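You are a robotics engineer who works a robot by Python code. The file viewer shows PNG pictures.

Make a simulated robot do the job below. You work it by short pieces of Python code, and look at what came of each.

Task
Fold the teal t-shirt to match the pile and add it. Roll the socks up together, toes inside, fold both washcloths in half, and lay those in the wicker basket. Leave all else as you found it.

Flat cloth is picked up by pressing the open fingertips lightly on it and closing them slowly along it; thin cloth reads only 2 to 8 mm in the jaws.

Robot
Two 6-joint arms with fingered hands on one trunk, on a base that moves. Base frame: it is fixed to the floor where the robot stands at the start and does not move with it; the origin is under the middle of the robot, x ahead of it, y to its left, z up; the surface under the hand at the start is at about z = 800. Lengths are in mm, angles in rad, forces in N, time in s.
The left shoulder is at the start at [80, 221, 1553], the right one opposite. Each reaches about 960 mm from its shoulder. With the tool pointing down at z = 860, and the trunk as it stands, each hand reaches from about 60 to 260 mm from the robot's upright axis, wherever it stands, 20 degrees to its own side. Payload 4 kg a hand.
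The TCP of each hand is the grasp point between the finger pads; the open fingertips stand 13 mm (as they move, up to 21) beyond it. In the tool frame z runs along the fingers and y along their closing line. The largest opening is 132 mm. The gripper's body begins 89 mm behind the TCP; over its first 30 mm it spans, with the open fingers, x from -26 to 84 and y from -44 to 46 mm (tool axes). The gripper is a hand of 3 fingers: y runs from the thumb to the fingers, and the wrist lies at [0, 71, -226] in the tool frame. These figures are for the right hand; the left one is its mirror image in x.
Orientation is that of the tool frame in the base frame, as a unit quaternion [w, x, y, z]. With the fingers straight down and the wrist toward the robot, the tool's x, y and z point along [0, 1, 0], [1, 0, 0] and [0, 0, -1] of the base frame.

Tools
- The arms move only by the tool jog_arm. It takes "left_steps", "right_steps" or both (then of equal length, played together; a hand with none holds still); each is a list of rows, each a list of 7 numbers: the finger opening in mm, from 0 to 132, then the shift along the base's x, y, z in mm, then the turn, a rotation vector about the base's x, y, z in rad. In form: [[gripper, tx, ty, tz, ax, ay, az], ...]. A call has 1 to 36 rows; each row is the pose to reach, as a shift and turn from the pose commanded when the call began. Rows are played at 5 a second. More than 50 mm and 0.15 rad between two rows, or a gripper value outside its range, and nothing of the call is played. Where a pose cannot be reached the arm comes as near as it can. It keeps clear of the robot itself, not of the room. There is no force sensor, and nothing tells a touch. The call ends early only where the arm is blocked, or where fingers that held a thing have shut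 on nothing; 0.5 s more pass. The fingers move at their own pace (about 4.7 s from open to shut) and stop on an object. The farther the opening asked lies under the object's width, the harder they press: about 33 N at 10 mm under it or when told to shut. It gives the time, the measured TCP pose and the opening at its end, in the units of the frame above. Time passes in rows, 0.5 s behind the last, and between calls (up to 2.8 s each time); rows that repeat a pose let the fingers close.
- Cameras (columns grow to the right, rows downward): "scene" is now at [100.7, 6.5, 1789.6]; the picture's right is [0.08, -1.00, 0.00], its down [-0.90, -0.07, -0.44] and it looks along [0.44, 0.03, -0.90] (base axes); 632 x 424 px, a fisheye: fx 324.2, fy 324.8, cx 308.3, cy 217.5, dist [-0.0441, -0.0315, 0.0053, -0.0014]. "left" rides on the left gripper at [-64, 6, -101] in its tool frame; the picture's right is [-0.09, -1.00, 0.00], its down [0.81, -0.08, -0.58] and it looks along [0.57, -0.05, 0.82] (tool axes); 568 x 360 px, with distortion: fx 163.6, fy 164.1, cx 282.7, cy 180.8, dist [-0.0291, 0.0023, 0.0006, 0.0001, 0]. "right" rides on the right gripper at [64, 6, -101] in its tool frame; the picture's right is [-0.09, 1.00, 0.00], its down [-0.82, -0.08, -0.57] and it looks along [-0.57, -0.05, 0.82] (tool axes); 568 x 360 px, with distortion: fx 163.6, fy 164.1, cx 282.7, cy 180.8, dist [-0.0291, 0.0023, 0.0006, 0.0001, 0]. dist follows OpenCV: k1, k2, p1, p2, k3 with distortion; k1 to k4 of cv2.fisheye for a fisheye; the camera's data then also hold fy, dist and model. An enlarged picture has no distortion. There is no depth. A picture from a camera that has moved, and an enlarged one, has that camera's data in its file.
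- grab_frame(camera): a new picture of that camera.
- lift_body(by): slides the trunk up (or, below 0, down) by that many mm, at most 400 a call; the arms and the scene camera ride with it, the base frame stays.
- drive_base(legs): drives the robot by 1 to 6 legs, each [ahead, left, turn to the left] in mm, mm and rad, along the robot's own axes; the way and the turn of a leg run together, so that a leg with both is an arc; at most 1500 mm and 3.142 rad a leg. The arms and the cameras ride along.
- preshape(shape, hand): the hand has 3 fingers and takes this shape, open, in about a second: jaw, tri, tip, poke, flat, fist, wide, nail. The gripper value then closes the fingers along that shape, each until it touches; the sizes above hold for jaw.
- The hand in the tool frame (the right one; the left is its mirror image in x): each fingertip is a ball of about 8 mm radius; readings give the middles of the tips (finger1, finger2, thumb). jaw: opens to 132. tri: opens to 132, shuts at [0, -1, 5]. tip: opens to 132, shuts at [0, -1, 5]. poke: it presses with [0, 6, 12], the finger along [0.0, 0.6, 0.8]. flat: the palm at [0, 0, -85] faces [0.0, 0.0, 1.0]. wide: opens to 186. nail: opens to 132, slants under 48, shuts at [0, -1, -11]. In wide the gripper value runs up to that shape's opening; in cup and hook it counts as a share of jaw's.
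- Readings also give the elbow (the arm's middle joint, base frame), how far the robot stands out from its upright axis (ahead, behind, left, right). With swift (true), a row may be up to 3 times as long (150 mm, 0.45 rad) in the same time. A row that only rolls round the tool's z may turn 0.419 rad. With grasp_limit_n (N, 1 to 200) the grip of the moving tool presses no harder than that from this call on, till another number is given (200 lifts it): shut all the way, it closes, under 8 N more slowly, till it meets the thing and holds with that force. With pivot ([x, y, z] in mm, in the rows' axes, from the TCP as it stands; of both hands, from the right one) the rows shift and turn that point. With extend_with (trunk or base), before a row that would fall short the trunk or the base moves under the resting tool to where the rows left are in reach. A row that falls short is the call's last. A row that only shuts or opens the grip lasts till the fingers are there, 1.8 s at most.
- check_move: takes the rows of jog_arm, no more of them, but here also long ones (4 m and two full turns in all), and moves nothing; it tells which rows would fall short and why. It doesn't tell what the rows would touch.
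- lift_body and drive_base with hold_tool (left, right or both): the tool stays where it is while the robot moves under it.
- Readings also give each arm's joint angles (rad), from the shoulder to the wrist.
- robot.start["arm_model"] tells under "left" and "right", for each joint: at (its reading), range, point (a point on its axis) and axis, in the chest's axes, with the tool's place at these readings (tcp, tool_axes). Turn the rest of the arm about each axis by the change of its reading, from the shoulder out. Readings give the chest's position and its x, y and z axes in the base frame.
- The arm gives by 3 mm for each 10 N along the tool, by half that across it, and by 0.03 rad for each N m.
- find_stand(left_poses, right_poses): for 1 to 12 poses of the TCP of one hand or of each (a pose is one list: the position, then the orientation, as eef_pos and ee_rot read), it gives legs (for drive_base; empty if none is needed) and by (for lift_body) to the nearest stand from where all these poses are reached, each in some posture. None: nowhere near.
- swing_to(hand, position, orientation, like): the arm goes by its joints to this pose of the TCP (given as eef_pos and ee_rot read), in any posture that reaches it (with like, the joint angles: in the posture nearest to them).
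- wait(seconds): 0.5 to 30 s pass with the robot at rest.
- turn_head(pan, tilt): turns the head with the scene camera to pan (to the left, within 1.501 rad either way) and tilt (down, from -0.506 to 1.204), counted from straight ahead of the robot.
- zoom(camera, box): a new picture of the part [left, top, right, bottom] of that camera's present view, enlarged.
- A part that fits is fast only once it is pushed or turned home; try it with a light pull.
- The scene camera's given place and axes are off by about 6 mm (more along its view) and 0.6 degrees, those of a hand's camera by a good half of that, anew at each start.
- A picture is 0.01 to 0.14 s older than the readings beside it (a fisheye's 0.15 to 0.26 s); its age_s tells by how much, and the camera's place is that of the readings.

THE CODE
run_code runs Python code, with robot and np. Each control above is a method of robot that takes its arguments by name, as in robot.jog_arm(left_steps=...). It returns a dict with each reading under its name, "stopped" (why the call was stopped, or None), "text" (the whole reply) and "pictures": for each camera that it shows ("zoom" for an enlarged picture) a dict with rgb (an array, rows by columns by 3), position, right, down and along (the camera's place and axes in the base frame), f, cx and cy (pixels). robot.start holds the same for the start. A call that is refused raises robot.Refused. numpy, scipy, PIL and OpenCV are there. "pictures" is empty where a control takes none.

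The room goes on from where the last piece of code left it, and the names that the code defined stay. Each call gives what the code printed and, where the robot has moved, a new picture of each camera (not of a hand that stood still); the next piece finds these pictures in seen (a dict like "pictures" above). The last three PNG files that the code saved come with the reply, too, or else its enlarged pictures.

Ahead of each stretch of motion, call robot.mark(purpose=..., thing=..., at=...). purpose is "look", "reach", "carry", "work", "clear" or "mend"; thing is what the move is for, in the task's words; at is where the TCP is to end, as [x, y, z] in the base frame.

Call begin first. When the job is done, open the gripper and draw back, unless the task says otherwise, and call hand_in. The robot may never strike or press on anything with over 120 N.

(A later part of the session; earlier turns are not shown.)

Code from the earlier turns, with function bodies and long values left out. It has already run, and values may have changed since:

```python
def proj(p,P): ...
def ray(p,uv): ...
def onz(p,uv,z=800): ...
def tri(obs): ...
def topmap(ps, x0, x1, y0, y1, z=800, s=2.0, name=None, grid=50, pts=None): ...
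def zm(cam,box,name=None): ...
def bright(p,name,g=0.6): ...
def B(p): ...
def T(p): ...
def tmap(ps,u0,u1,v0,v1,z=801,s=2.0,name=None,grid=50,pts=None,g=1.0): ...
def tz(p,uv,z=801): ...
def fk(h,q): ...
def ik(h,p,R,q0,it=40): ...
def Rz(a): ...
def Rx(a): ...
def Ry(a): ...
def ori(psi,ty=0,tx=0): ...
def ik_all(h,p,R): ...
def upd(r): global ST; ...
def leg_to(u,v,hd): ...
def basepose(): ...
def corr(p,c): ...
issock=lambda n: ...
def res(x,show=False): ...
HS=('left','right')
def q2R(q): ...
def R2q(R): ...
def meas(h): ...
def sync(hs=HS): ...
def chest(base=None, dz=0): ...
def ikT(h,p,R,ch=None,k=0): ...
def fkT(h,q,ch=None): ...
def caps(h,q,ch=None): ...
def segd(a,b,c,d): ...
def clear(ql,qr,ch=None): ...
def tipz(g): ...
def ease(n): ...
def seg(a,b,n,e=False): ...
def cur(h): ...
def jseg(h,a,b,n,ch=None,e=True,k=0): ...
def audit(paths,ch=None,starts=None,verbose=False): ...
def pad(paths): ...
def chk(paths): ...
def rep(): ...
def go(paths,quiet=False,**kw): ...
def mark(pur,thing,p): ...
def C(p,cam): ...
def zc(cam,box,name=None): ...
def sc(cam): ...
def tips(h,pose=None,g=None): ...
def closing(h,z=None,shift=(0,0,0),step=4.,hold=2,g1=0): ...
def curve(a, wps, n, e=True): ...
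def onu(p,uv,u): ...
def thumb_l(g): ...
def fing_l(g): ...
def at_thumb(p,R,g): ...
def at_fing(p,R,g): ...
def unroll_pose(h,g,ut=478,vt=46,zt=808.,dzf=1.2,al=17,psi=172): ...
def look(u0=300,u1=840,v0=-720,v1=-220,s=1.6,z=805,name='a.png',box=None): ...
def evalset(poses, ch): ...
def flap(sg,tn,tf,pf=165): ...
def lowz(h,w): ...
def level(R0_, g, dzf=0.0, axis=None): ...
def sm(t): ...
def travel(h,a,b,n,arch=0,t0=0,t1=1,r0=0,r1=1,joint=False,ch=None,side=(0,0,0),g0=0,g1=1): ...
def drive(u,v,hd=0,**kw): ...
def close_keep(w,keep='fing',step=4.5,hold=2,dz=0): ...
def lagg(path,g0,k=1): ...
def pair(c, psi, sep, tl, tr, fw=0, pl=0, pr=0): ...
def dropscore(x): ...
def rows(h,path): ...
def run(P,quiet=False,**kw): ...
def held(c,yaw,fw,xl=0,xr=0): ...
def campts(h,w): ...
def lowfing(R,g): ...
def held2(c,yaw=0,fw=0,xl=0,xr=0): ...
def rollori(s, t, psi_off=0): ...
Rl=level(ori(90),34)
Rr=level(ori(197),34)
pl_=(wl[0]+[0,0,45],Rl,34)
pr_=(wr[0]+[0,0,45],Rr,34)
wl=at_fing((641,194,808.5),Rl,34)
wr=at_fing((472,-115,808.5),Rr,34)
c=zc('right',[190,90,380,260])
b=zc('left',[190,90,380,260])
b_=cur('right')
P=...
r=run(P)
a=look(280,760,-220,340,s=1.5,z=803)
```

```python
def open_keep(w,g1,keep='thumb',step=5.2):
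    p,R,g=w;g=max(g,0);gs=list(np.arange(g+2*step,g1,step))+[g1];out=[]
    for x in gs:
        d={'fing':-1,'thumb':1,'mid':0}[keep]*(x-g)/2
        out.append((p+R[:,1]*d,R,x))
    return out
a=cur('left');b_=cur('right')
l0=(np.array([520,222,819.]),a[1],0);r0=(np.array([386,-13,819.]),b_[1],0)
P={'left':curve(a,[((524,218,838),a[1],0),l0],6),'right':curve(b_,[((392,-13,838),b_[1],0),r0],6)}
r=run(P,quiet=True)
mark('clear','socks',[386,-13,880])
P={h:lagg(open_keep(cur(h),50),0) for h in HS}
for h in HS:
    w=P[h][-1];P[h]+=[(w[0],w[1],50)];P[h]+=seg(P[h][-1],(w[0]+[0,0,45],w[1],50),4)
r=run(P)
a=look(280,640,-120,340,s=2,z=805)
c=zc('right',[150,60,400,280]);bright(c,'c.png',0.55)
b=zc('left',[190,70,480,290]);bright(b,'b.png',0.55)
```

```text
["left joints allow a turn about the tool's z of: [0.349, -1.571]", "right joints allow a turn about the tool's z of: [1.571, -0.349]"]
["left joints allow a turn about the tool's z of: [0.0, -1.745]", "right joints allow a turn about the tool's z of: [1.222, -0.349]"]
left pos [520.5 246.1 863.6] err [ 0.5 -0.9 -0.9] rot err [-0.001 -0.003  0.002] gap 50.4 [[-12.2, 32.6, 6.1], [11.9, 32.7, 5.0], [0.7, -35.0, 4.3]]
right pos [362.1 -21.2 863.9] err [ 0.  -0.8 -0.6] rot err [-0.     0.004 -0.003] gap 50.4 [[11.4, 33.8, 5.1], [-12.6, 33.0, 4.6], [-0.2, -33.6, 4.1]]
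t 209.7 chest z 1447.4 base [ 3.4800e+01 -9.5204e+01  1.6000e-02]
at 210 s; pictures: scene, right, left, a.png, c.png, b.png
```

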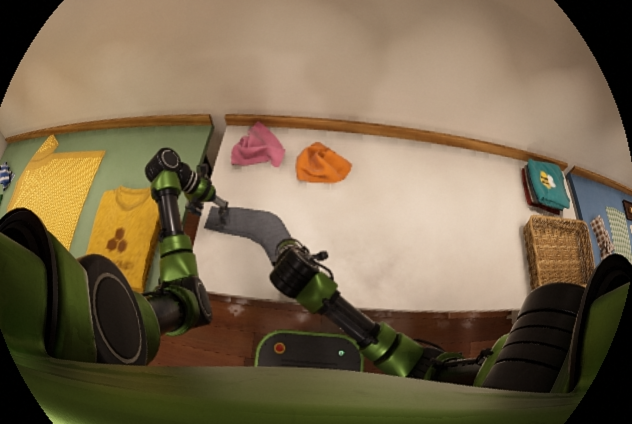

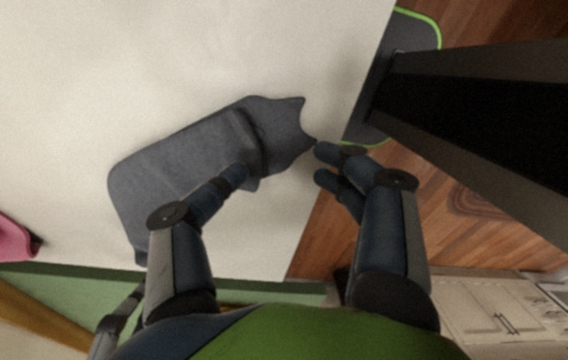

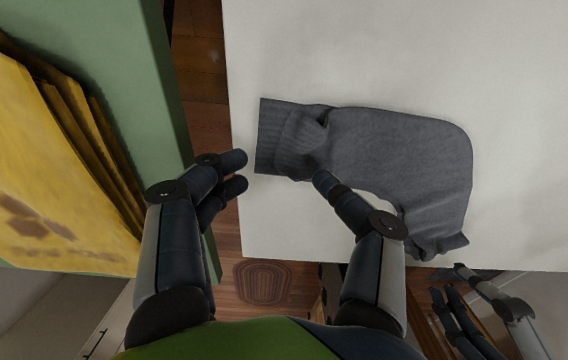

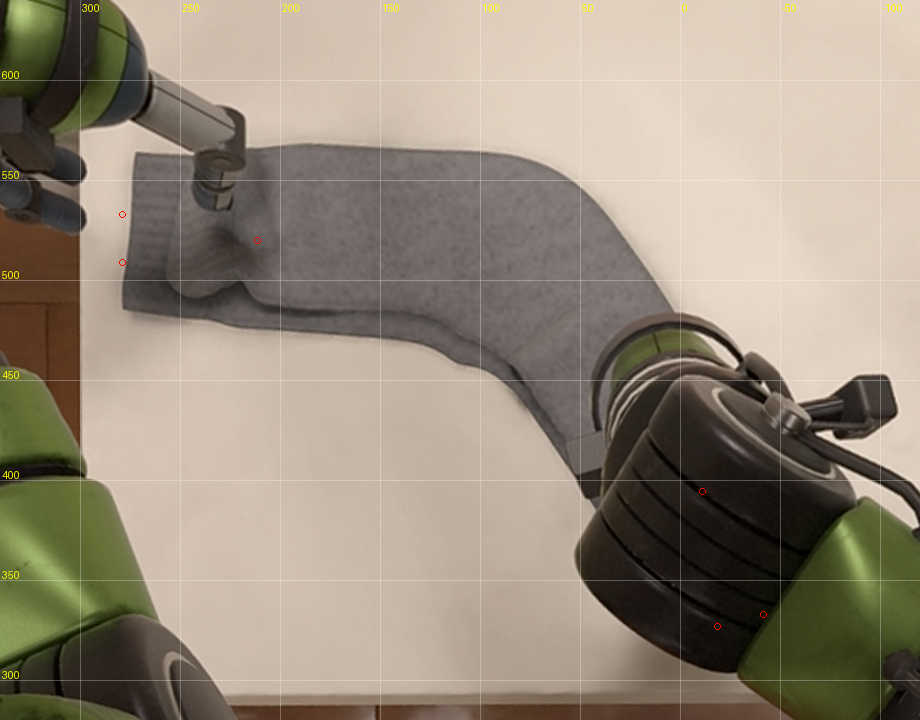

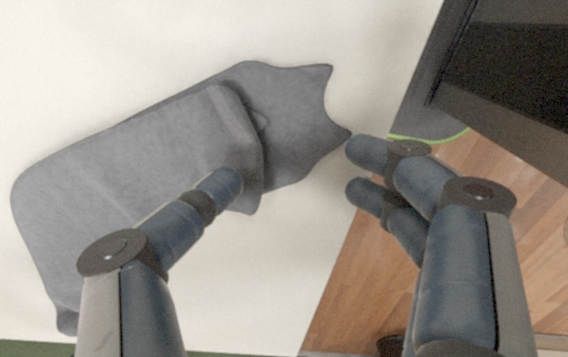

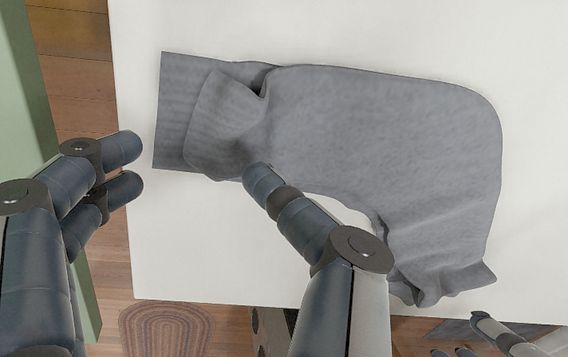

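```python
def RP(O,a,s,z,t,g,lat=0):
    d=np.array([np.cos(np.radians(a)),np.sin(np.radians(a)),0]);n=np.array([-d[1],d[0],0])
    return (np.array([O[0],O[1],z],float)+d*s+n*lat,rollori(a,t),g)
O1=(338,-45);A1=33.7
pre=RP(O1,A1,30,862,0,46)
park=(np.array([470,-300,905.]),ori(170),50)
n=24
P={'left':travel('left',cur('left'),pre,n,35,0.05,1,joint=True),'right':travel('right',cur('right'),park,n,10,0,0.5,0,0.5)}
audit(P);print([round(lowz('left',w)) for w in P['left'][::2]])
mark('reach','socks',RP(O1,A1,30,813,0,46)[0])
r=run(P,swift=True)
if r:
    tmap([sc('left')],290,490,-110,90,z=806,s=3.2,name='b.png',g=0.6,grid=20,pts=tips('left'))
    b=zc('left',[170,40,420,240]);bright(b,'c.png',0.55)
    a=look(280,640,-120,340,s=2,z=805)
```

```text
left n 24 step 19 mm 0.184 rad, dq 0.16, margin 0.00, |j6|min 1.55 bad []
right n 24 step 34 mm 0.039 rad, dq 0.11, margin 0.12, |j6|min 1.16 bad []
arm clearance 120 at 0
[855, 859, 863, 865, 867, 867, 867, 866, 864, 861, 857, 853]
["left joints allow a turn about the tool's z of: [1.047, -0.698]", "right joints allow a turn about the tool's z of: [1.396, 0.0]"]
left pos [363.4 -30.3 861.8] err [ 0.4 -1.9 -0.2] rot err [0.001 0.002 0.002] gap 46.8 [[-12.1, 31.9, 4.6], [12.0, 31.6, 4.8], [-0.4, -32.8, 3.8]]
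right pos [ 470.2 -301.6  904.3] err [ 0.2 -1.6 -0.7] rot err [ 0.004 -0.002 -0.001] gap 50.4 [[11.4, 33.8, 5.1], [-12.6, 33.0, 4.6], [-0.2, -33.6, 4.1]]
t 214.9 chest z 1447.4 base [ 3.4828e+01 -9.5108e+01  1.6000e-02]
at 215 s; pictures: scene, right, left, b.png, c.png, a.png
```

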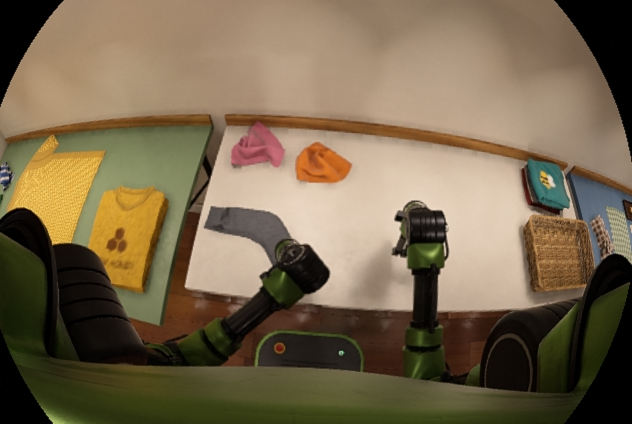

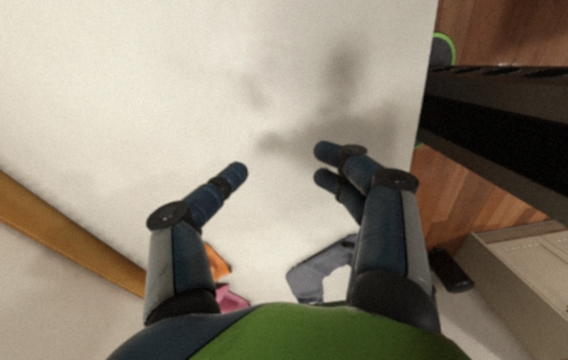

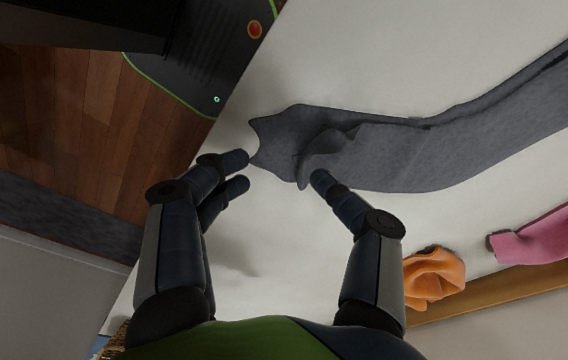

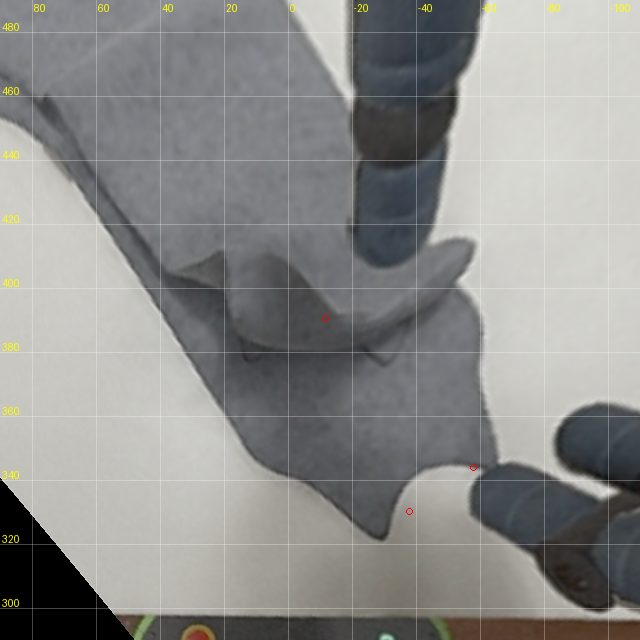

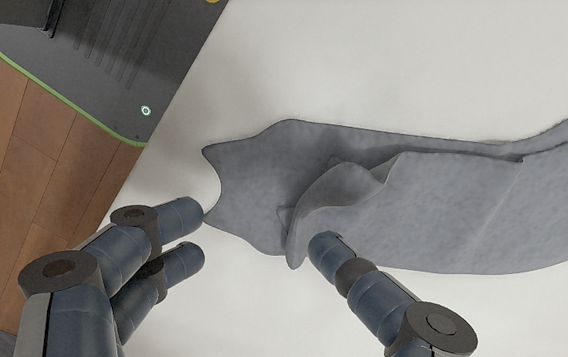

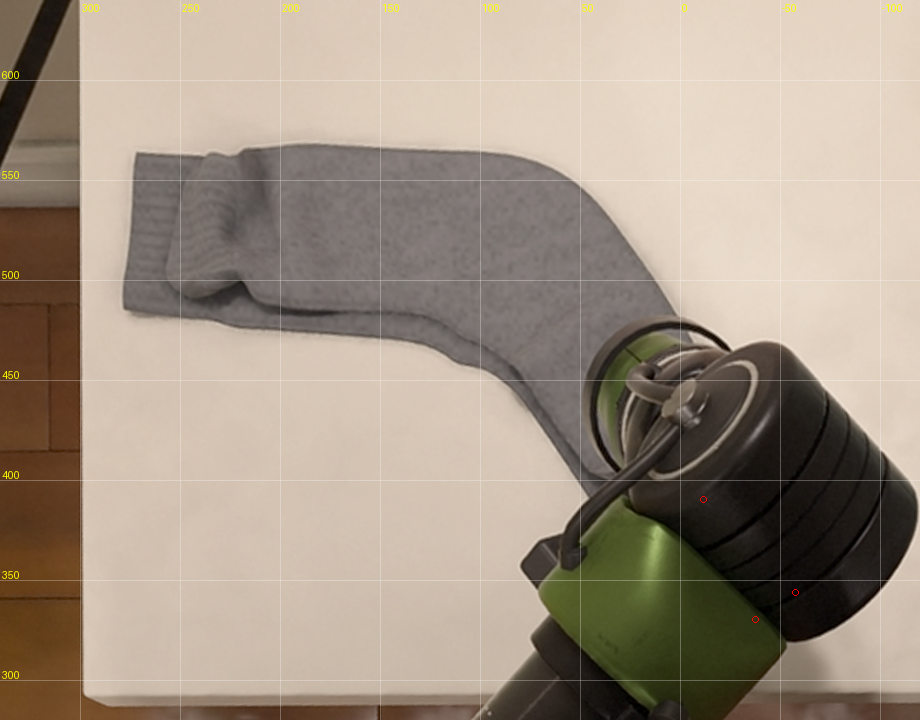

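```python
import inspect
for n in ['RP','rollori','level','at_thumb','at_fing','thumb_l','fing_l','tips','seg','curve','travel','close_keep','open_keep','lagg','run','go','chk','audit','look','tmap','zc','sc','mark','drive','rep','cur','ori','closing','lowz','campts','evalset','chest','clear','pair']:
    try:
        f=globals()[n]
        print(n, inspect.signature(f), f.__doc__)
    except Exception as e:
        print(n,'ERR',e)
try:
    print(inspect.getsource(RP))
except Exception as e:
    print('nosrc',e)
print(cur('left')); print(cur('right')); print(basepose())
print(O1,A1,HS)
```

```text
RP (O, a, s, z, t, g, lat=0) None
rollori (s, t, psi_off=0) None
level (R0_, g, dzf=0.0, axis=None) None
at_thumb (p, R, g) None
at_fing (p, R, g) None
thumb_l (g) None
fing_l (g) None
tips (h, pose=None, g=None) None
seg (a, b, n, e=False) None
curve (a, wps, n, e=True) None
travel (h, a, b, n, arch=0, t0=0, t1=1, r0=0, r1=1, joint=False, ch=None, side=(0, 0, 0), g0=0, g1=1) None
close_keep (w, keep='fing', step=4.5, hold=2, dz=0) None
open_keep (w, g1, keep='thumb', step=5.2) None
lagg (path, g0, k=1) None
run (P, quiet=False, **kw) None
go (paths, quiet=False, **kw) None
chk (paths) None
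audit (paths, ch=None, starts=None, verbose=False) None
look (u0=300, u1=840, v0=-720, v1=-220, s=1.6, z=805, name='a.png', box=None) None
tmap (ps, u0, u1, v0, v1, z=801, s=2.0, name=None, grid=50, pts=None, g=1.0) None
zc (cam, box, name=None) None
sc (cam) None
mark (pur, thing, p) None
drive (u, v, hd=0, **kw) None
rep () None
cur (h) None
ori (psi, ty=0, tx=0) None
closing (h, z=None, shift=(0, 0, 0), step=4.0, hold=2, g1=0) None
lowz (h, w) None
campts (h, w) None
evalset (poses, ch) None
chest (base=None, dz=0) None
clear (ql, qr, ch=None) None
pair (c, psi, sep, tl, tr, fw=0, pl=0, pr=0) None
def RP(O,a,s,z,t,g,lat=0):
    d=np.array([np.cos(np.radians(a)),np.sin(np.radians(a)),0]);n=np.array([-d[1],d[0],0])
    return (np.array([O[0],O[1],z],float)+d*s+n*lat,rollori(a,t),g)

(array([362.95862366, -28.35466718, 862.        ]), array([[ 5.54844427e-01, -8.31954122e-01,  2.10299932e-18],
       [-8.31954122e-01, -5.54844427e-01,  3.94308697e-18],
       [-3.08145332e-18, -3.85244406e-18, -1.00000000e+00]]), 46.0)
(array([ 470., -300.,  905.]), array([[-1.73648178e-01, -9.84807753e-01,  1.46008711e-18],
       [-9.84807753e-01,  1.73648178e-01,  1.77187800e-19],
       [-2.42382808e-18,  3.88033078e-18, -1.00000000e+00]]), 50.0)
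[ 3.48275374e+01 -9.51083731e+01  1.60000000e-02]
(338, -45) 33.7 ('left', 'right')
at 215 s; pictures: none, as the robot has not moved
```

```python
z=look(280,680,-150,330,s=2.0)
```

```text
at 215 s; pictures: a.png
```

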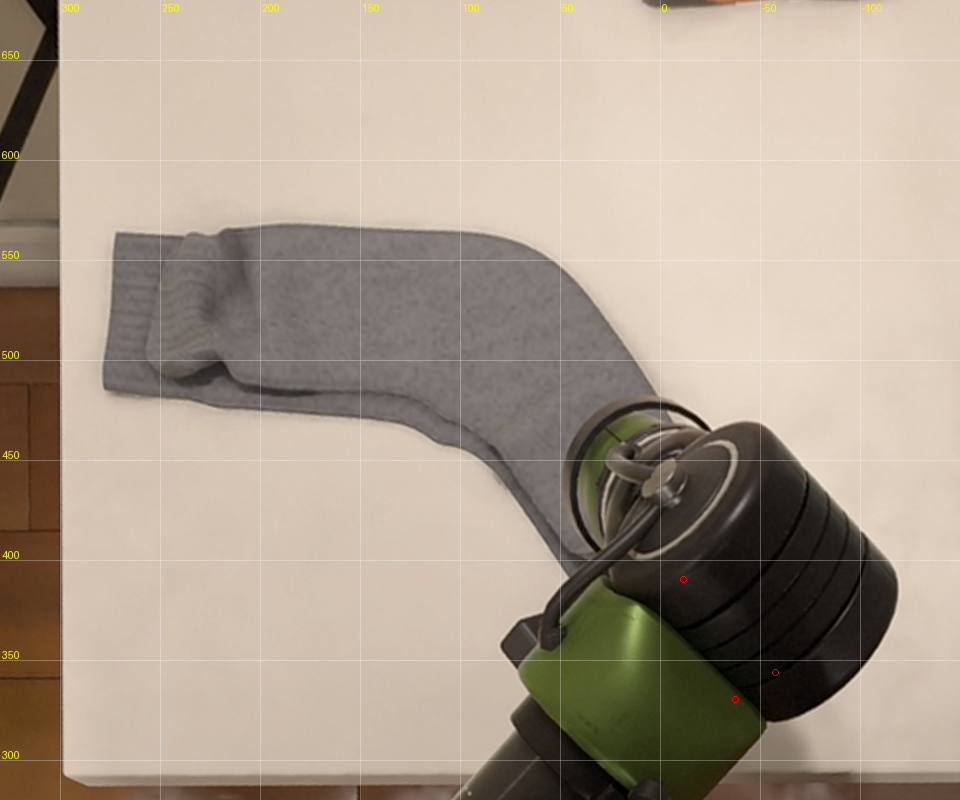

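```python
L=sc('left');bright(L,'b.png',0.7)
tmap([L],280,520,-130,110,z=806,s=3.5,name='a.png',g=0.6,pts=tips('left'))
Rr=sc('right');bright(Rr,'c.png',0.7)
print(T(L['position']),T(Rr['position']))
```

```text
[321.02499428  22.6368552  961.75220337] [ 451.92843226 -365.8179771  1005.26711653]
at 215 s; pictures: b.png, a.png, c.png
```

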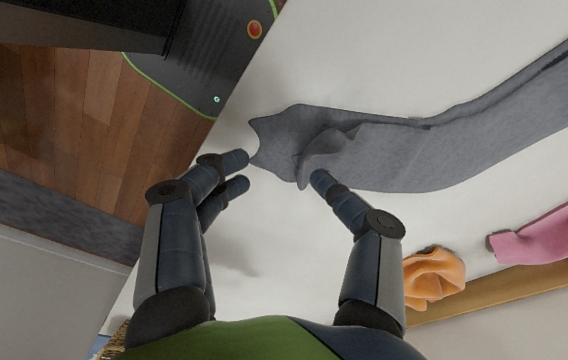

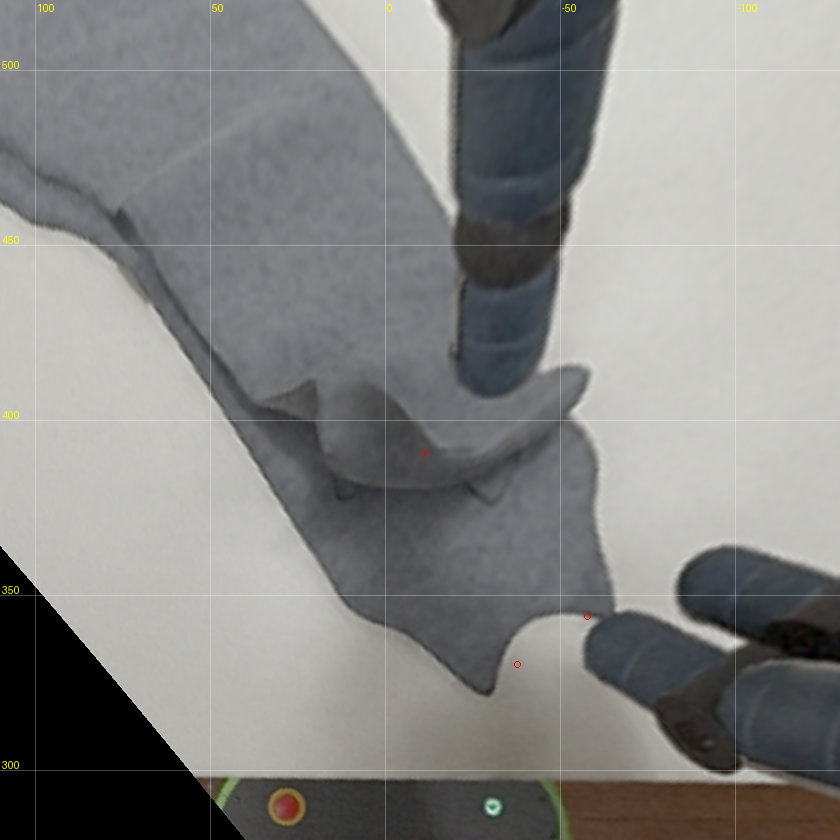

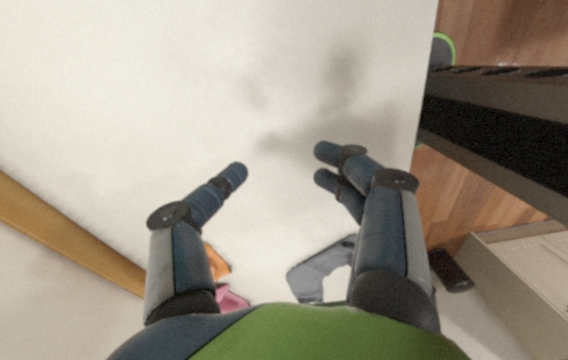

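```python
ZL=zc('left',[235,85,385,215]);bright(ZL,'a.png',0.55)
```

```text
at 215 s; pictures: a.png
```

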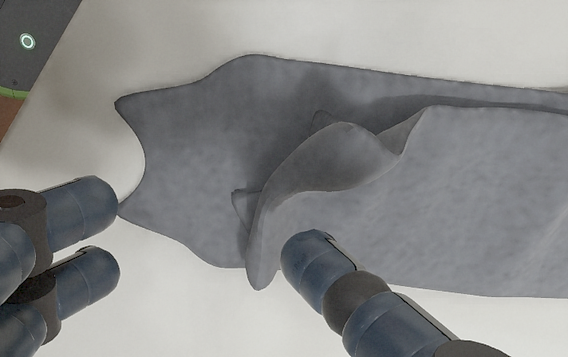

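```python
g=54
R=level(rollori(A1,0),g,dzf=-2)
pf=RP(O1,A1,9,808.5,0,g,lat=1)[0]
w0=at_fing(pf,R,g)
print(w0[0],tips('left',w0[:2],g))
a=cur('left')
P=curve(a,[(w0[0]+[0,0,28],R,g),w0],6)
P=[(p,R_,g) for p,R_,_ in P]
P+=close_keep(w0,'thumb')
audit({'left':P})
mark('reach','socks',w0[0])
r=run({'left':P})
L=sc('left');ZL=zc('left',[200,100,380,260]);bright(ZL,'a.png',0.55)
```

```text
[373.82384453 -19.90647627 813.9853965 ] [[ 3.51842761e+02 -4.89899090e+01  8.08304208e+02]
 [ 3.38526495e+02 -2.90230101e+01  8.08304208e+02]
 [ 4.03401801e+02 -1.80431725e-01  8.10481444e+02]]
left n 20 step 10 mm 0.005 rad, dq 0.03, margin 0.48, |j6|min 1.36 bad []
arm clearance 133 at 0
["left joints allow a turn about the tool's z of: [0.873, -1.047]"]
left pos [397.3  -6.6 816.1] err [ 1.  -1.7  1.7] rot err [ 0.004  0.003 -0.001] gap 4.3 [[-12.4, 9.0, 5.0], [11.7, 8.9, 5.0], [-0.3, -10.0, 3.2]]
right pos [ 469.8 -301.7  904.4] err [-0.2 -1.7 -0.6] rot err [ 0.004 -0.002 -0.001] gap 50.4 [[11.4, 33.8, 5.1], [-12.6, 33.0, 4.6], [-0.2, -33.6, 4.1]]
t 219.4 chest z 1447.4 base [ 3.4828e+01 -9.5108e+01  1.6000e-02]
at 219 s; pictures: scene, left, a.png
```

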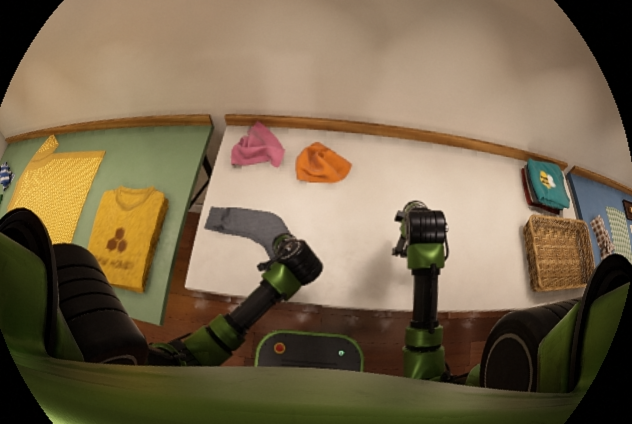

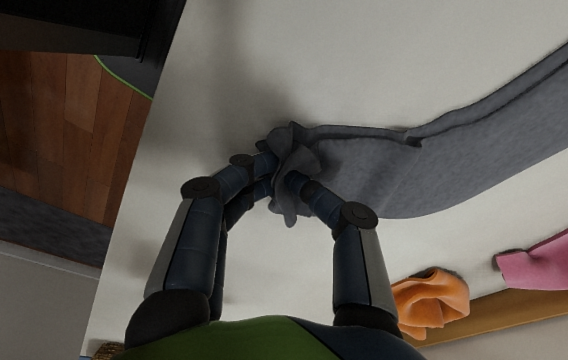

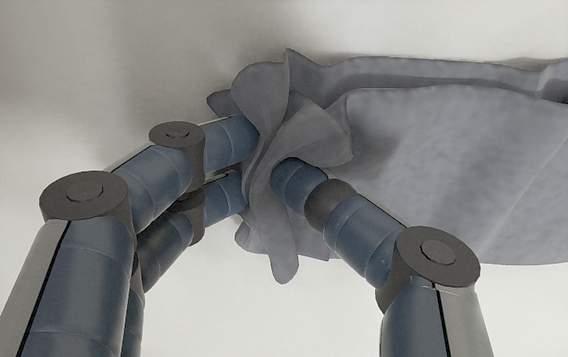

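```python
def sl(p,O=None,a=None):
    O=O1 if O is None else O;a=A1 if a is None else a
    d=np.array([np.cos(np.radians(a)),np.sin(np.radians(a))]);q=np.array(p)[...,:2]-O
    return np.stack([q@d,q@[-d[1],d[0]]],-1)
print(sl(cur('left')[0]))
a=cur('left')
we=RP(O1,A1,112,831,48,0,lat=1)
P=curve(a,[RP(O1,A1,76,834,10,0,1),RP(O1,A1,94,845,32,0,1),we],10)
print([round(lowz('left',(w[0],w[1],4)),1) for w in P])
audit({'left':P})
mark('work','socks',we[0])
r=run({'left':P})
ZL=zc('left',[180,80,400,280]);bright(ZL,'a.png',0.55)
z=look(300,600,-120,180,s=2.5,name='b.png')
```

```text
[70.72416508  1.        ]
[np.float64(808.6), np.float64(816.2), np.float64(821.2), np.float64(824.6), np.float64(827.1), np.float64(828.1), np.float64(826.6), np.float64(822.1), np.float64(815.9), np.float64(809.5)]
left n 10 step 8 mm 0.108 rad, dq 0.11, margin 0.36, |j6|min 1.37 bad []
arm clearance 155 at 0
["left joints allow a turn about the tool's z of: [0.524, -0.698]"]
left pos [431.5  16.4 831.1] err [ 0.9 -1.6  0.1] rot err [-0.002  0.005 -0.001] gap 5.4 [[-12.4, 9.0, 5.0], [11.7, 8.9, 5.0], [-0.6, -7.2, 1.7]]
right pos [ 470.1 -301.4  904.3] err [ 0.1 -1.4 -0.7] rot err [ 0.004 -0.002 -0.001] gap 50.4 [[11.4, 33.8, 5.1], [-12.6, 33.0, 4.6], [-0.2, -33.6, 4.1]]
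t 221.9 chest z 1447.4 base [ 3.4828e+01 -9.5108e+01  1.6000e-02]
at 222 s; pictures: scene, left, a.png, b.png
```

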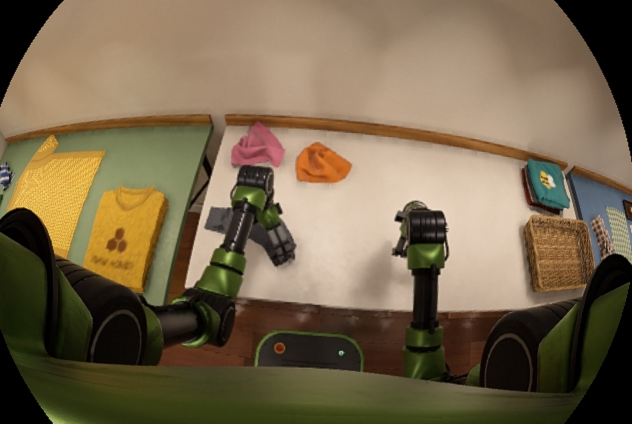

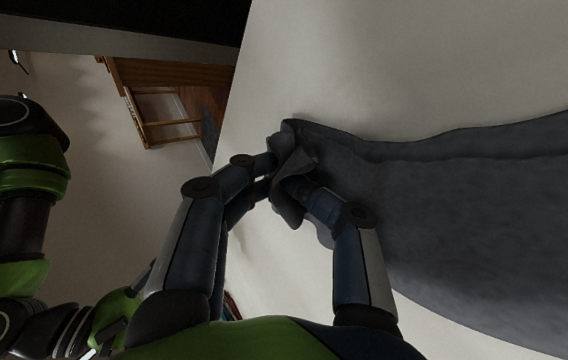

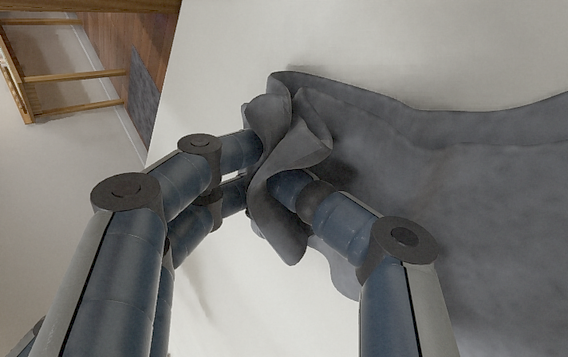

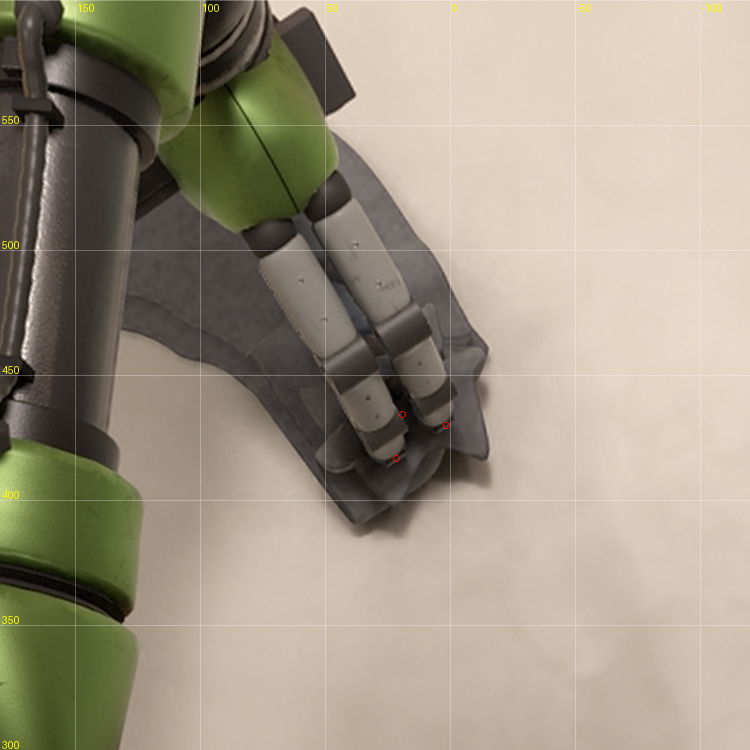

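```python
a=cur('left');a=(a[0],a[1],4)
O_=open_keep(a,28,'thumb')
b=O_[-1];print(sl(b[0]),b[0])
hov=RP(O1,A1,112,880,-10,56,1)
P=O_+curve(b,[(b[0]+RP((0,0),A1,26,8,0,0)[0],rollori(A1,48),36),RP(O1,A1,134,872,28,50,1),hov],12)
print([round(lowz('left',w),1) for w in P])
print([(int(sl(tips('left',w[:2],w[2])[2])[0]),int(tips('left',w[:2],w[2])[2][2])) for w in P])
audit({'left':P})
mark('clear','socks',hov[0])
r=run({'left':P})
L=sc('left');ZL=zc('left',[200,60,400,240]);bright(ZL,'a.png',0.55)
tmap([L,ZL],340,560,-90,130,z=812,s=3.5,name='b.png',g=0.6,pts=tips('left'))
```

```text
[103.97043272   1.        ] [423.94378566  13.51936934 839.91773791]
[np.float64(811.0), np.float64(811.7), np.float64(812.4), np.float64(812.4), np.float64(815.0), np.float64(819.1), np.float64(826.8), np.float64(836.1), np.float64(843.9), np.float64(849.6), np.float64(855.3), np.float64(860.6), np.float64(865.3), np.float64(865.1), np.float64(862.8), np.float64(860.8)]
[(116, 820), (116, 820), (116, 820), (116, 820), (134, 823), (146, 827), (151, 834), (156, 844), (161, 852), (163, 857), (163, 863), (162, 868), (159, 873), (155, 877), (151, 880), (148, 882)]
left n 16 step 18 mm 0.119 rad, dq 0.11, margin 0.32, |j6|min 1.40 bad []
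arm clearance 143 at 15
["left joints allow a turn about the tool's z of: [0.873, -0.873]"]
left pos [431.6  16.5 880.1] err [ 1.  -1.4  0.1] rot err [ 0.002  0.006 -0.003] gap 54.4 [[-12.2, 34.8, 4.7], [11.9, 34.7, 4.9], [0.3, -35.6, 3.8]]
right pos [ 470.2 -301.5  904.3] err [ 0.2 -1.5 -0.7] rot err [ 0.004 -0.002 -0.001] gap 50.4 [[11.4, 33.8, 5.1], [-12.6, 33.0, 4.6], [-0.2, -33.6, 4.1]]
t 225.6 chest z 1447.4 base [ 3.4828e+01 -9.5108e+01  1.6000e-02]
at 226 s; pictures: scene, left, a.png, b.png
```

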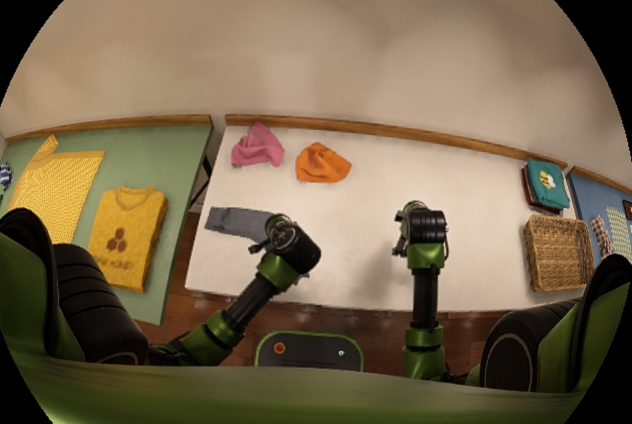

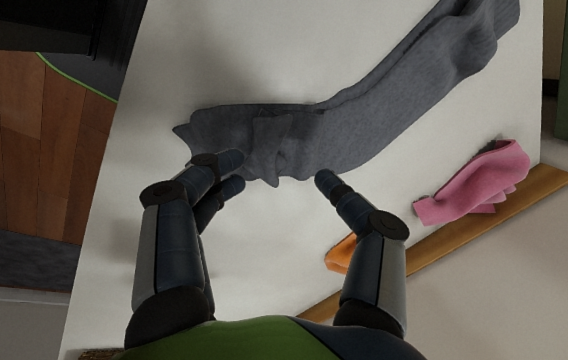

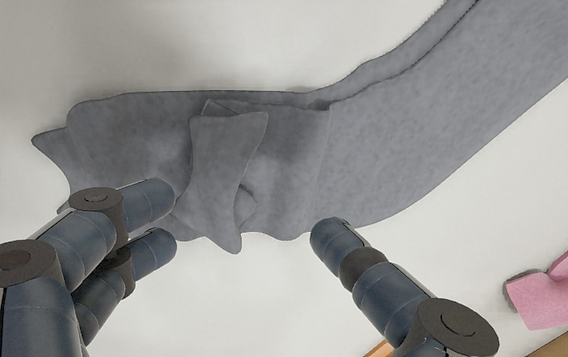

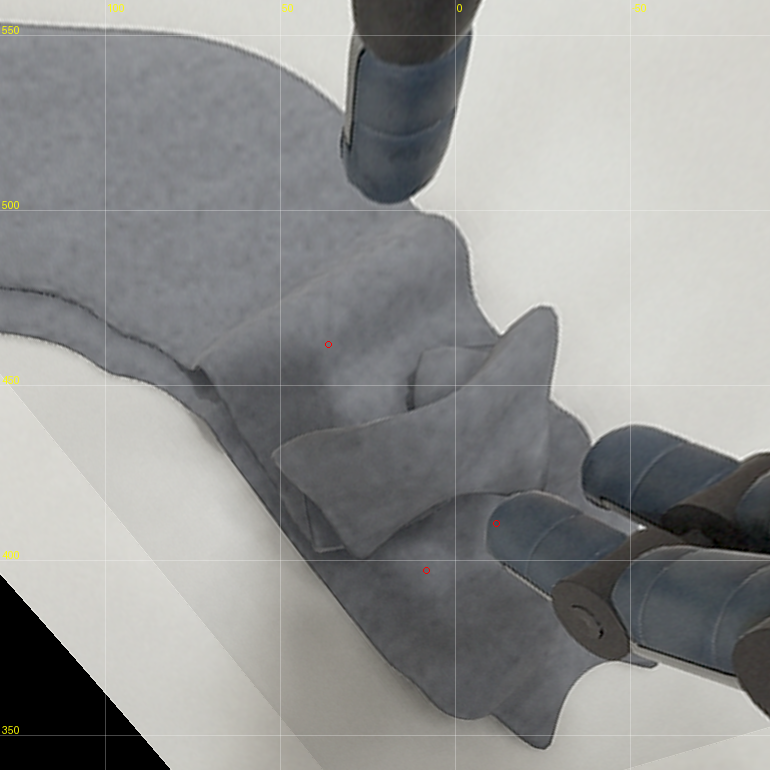

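```python
Rr=sc('right')
c=proj(Rr,B([[410,0,810]]))[0];print(c)
ZR=zc('right',[int(c[0]-50),int(c[1]-35),int(c[0]+50),int(c[1]+35)]);bright(ZR,'a.png',0.55)
ZL2=zc('left',[220,100,330,200]);bright(ZL2,'b.png',0.5)
```

```text
[345.45504386 256.95838257]
at 226 s; pictures: a.png, b.png
```

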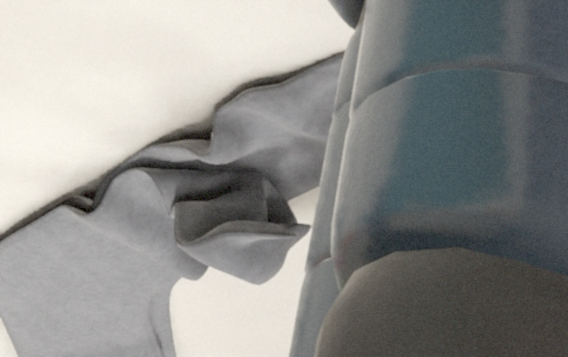

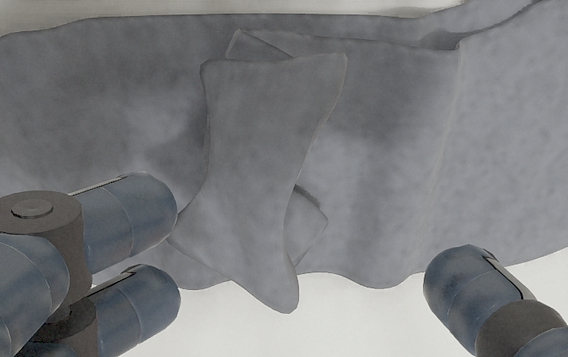

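```python
from PIL import Image
im=(255*(ZR['rgb']/255.)**0.7).astype(np.uint8)[::-1,::-1]
Image.fromarray(im).resize((1136,720),Image.LANCZOS).save('a.png')
for a_,b_ in [((308,228),(170,240)),((308,228),(290,312)),((185,243),(290,312)),((185,243),(346,57)),((260,284),(203,62)),((260,284),(346,57)),((308,228),(203,62))]:
    o=tri([(ZR,a_),(ZL2,b_)]);print(a_,b_,o if isinstance(o,tuple) else (T(o),sl(T(o))))
```

```text
(308, 228) (170, 240) (array([397.75871688, 103.37100199, 838.08704656]), [3.2880656719997488, 3.2880656719998154])
(308, 228) (290, 312) (array([413.46792399, 109.21934355, 847.63938537]), [21.856534207881946, 21.856534207882014])
(185, 243) (290, 312) (array([442.83536685, 114.38553034, 837.71519676]), [0.18937741919131001, 0.1893774191913976])
(185, 243) (346, 57) (array([414.3129547 , 175.64220821, 801.39004896]), [11.797170109665524, 11.797170109665517])
(260, 284) (203, 62) (array([387.50867178, 147.2192088 , 833.83028349]), [16.34703722707795, 16.3470372270779])
(260, 284) (346, 57) (array([395.26364288, 170.21189809, 827.70942744]), [1.3036712231569454, 1.3036712231570269])
(308, 228) (203, 62) (array([376.81968974, 139.61199345, 817.60809472]), [1.6334323813825566, 1.6334323813824905])
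at 226 s; pictures: a.png
```

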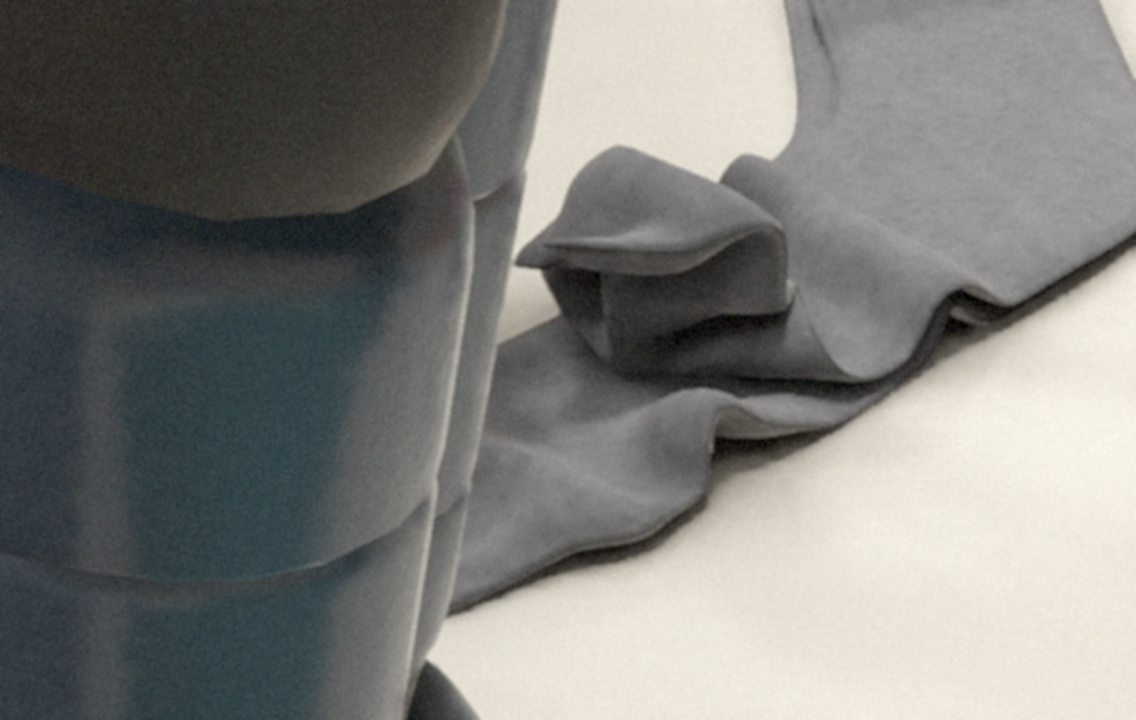

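```python
ZL3=zc('left',[160,95,270,205])
for uv in [(31,140),(70,200),(57,213)]:
    p=tz(ZL,uv,804);print(uv,p.round(1),sl(p).round(1))
g=26
R=level(rollori(A1,0),g,dzf=-2.5)
w0=at_fing(RP(O1,A1,17,808.5,0,g,lat=0)[0],R,g)
tp=tips('left',w0[:2],g);print(tp.round(1),sl(tp).round(1))
tmap([L,ZL3],320,460,-90,50,z=804,s=6,name='a.png',g=0.55,pts=tp,grid=10)
```

```text
(31, 140) [[344.8 -29.6 804. ]] [[14.2  9. ]]
(70, 200) [[372.4 -51.4 804. ]] [[ 25.1 -24.4]]
(57, 213) [[369.9 -63.2 804. ]] [[ 16.4 -32.8]]
[[359.1 -45.4 808.3]
 [345.7 -25.4 808.3]
 [387.3 -12.1 811. ]] [[ 17.3 -12. ]
 [ 17.3  12. ]
 [ 59.2  -0. ]]
at 226 s; pictures: a.png
```

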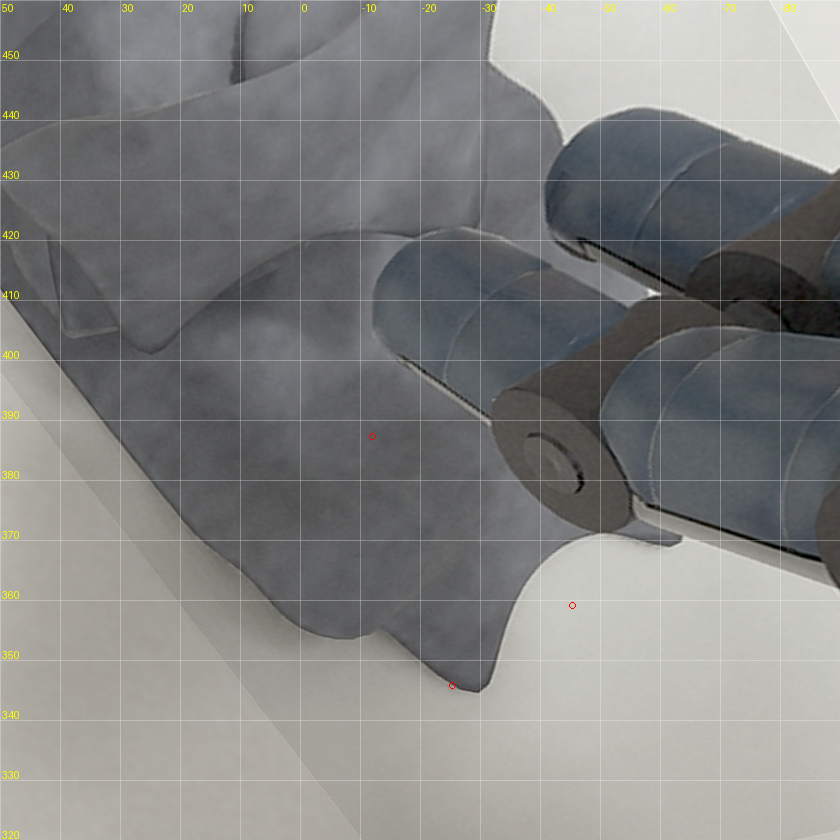

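```python
g=26
R=level(rollori(A1,0),g,dzf=-2.0)
w0=at_fing(RP(O1,A1,18,808.3,0,g,lat=-11)[0],R,g)
a=cur('left')
P=curve(a,[RP(O1,A1,60,868,-5,38,-7),(w0[0]+RP((0,0),A1,-3,22,0,0)[0],R,g),w0],9)
P=[(p,R_,max(g,56-5.5*(i+1))) for i,(p,R_,_) in enumerate(P)]
P+=close_keep(w0,'thumb')
print([(int(sl(tips('left',w[:2],w[2])[2])[0]),int(tips('left',w[:2],w[2])[2][2])) for w in P])
audit({'left':P})
mark('reach','socks',w0[0])
r=run({'left':P})
ZL=zc('left',[200,100,380,260]);bright(ZL,'a.png',0.55)
def rview(p,name='b.png',w=60):
    Rr=sc('right');c=proj(Rr,B([p]))[0]
    Z=zc('right',[int(c[0]-w),int(c[1]-w*.64),int(c[0]+w),int(c[1]+w*.64)])
    im=(255*(Z['rgb']/255.)**0.7).astype(np.uint8)[::-1,::-1];Image.fromarray(im).save(name);return Z
ZR=rview([410,0,815])
```

```text
[(136, 881), (121, 878), (104, 873), (88, 867), (72, 858), (60, 843), (57, 830), (58, 818), (60, 810), (60, 810), (60, 810), (60, 810), (60, 810), (60, 810), (60, 810), (60, 810)]
left n 16 step 18 mm 0.027 rad, dq 0.04, margin 0.49, |j6|min 1.41 bad []
arm clearance 124 at 5
["left joints allow a turn about the tool's z of: [1.047, -0.873]"]
left pos [387.5 -27.  813.9] err [ 0.4 -1.5 -0.2] rot err [ 0.002  0.001 -0.003] gap 10.4 [[-11.8, 5.7, 1.9], [11.9, 7.8, 2.7], [-0.1, -5.6, -1.2]]
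right pos [ 470.1 -301.5  904.3] err [ 0.1 -1.5 -0.7] rot err [ 0.004 -0.002 -0.001] gap 50.4 [[11.4, 33.8, 5.1], [-12.6, 33.0, 4.6], [-0.2, -33.6, 4.1]]
t 229.3 chest z 1447.4 base [ 3.4828e+01 -9.5108e+01  1.6000e-02]
at 229 s; pictures: scene, left, a.png, b.png
```

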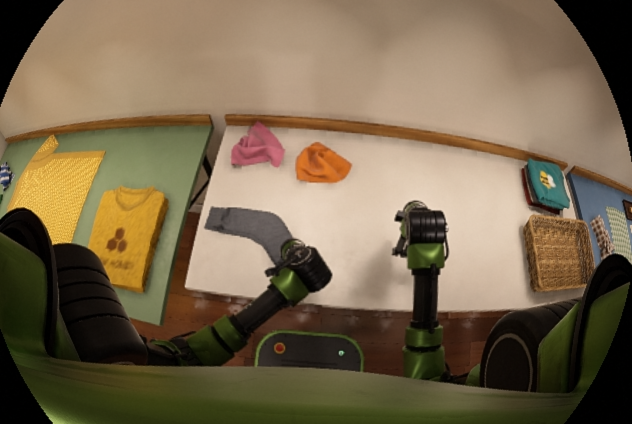

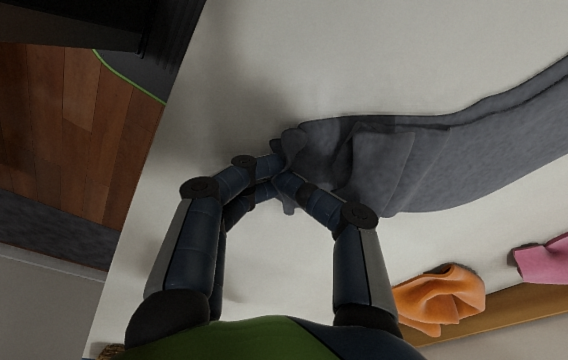

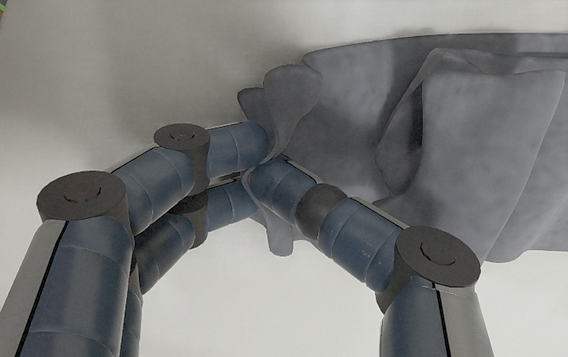

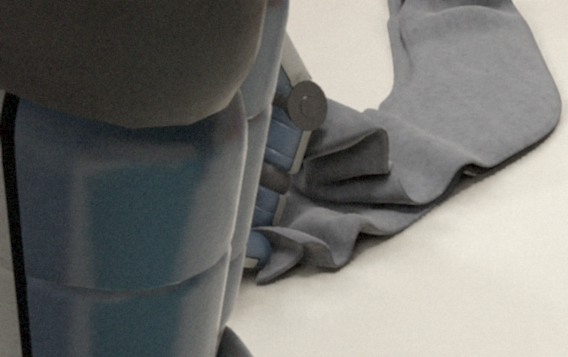

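```python
a=cur('left');print(sl(a[0]))
we=RP(O1,A1,153,833,55,0,lat=-3)
P=curve(a,[RP(O1,A1,60,842,5,0,-10),RP(O1,A1,88,862,20,0,-8),RP(O1,A1,126,858,42,0,-5),we],13)
print([round(lowz('left',(w[0],w[1],2)),1) for w in P])
audit({'left':P})
mark('work','socks',we[0])
r=run({'left':P})
ZL=zc('left',[180,80,400,280]);bright(ZL,'a.png',0.55)
ZR=rview([440,20,815])
z=look(330,630,-120,180,s=2.5,name='c.png')
```

```text
[ 51.67786353 -11.        ]
[np.float64(814.2), np.float64(827.5), np.float64(835.7), np.float64(842.9), np.float64(846.8), np.float64(846.3), np.float64(845.0), np.float64(843.3), np.float64(841.3), np.float64(836.6), np.float64(826.3), np.float64(815.7), np.float64(807.3)]
left n 13 step 14 mm 0.098 rad, dq 0.12, margin 0.32, |j6|min 1.43 bad []
arm clearance 136 at 0
["left joints allow a turn about the tool's z of: [0.524, -1.047]"]
left pos [467.1  36.3 832.6] err [ 0.2 -1.1 -0.4] rot err [ 0.003  0.003 -0.004] gap 10.1 [[-11.8, 5.7, 1.9], [11.9, 7.8, 2.7], [-0.1, -5.6, -1.2]]
right pos [ 469.9 -301.4  904.4] err [-0.1 -1.4 -0.6] rot err [ 0.004 -0.002 -0.001] gap 50.4 [[11.4, 33.8, 5.1], [-12.6, 33.0, 4.6], [-0.2, -33.6, 4.1]]
t 232.6 chest z 1447.4 base [ 3.4828e+01 -9.5108e+01  1.6000e-02]
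at 233 s; pictures: scene, left, a.png, b.png, c.png
```

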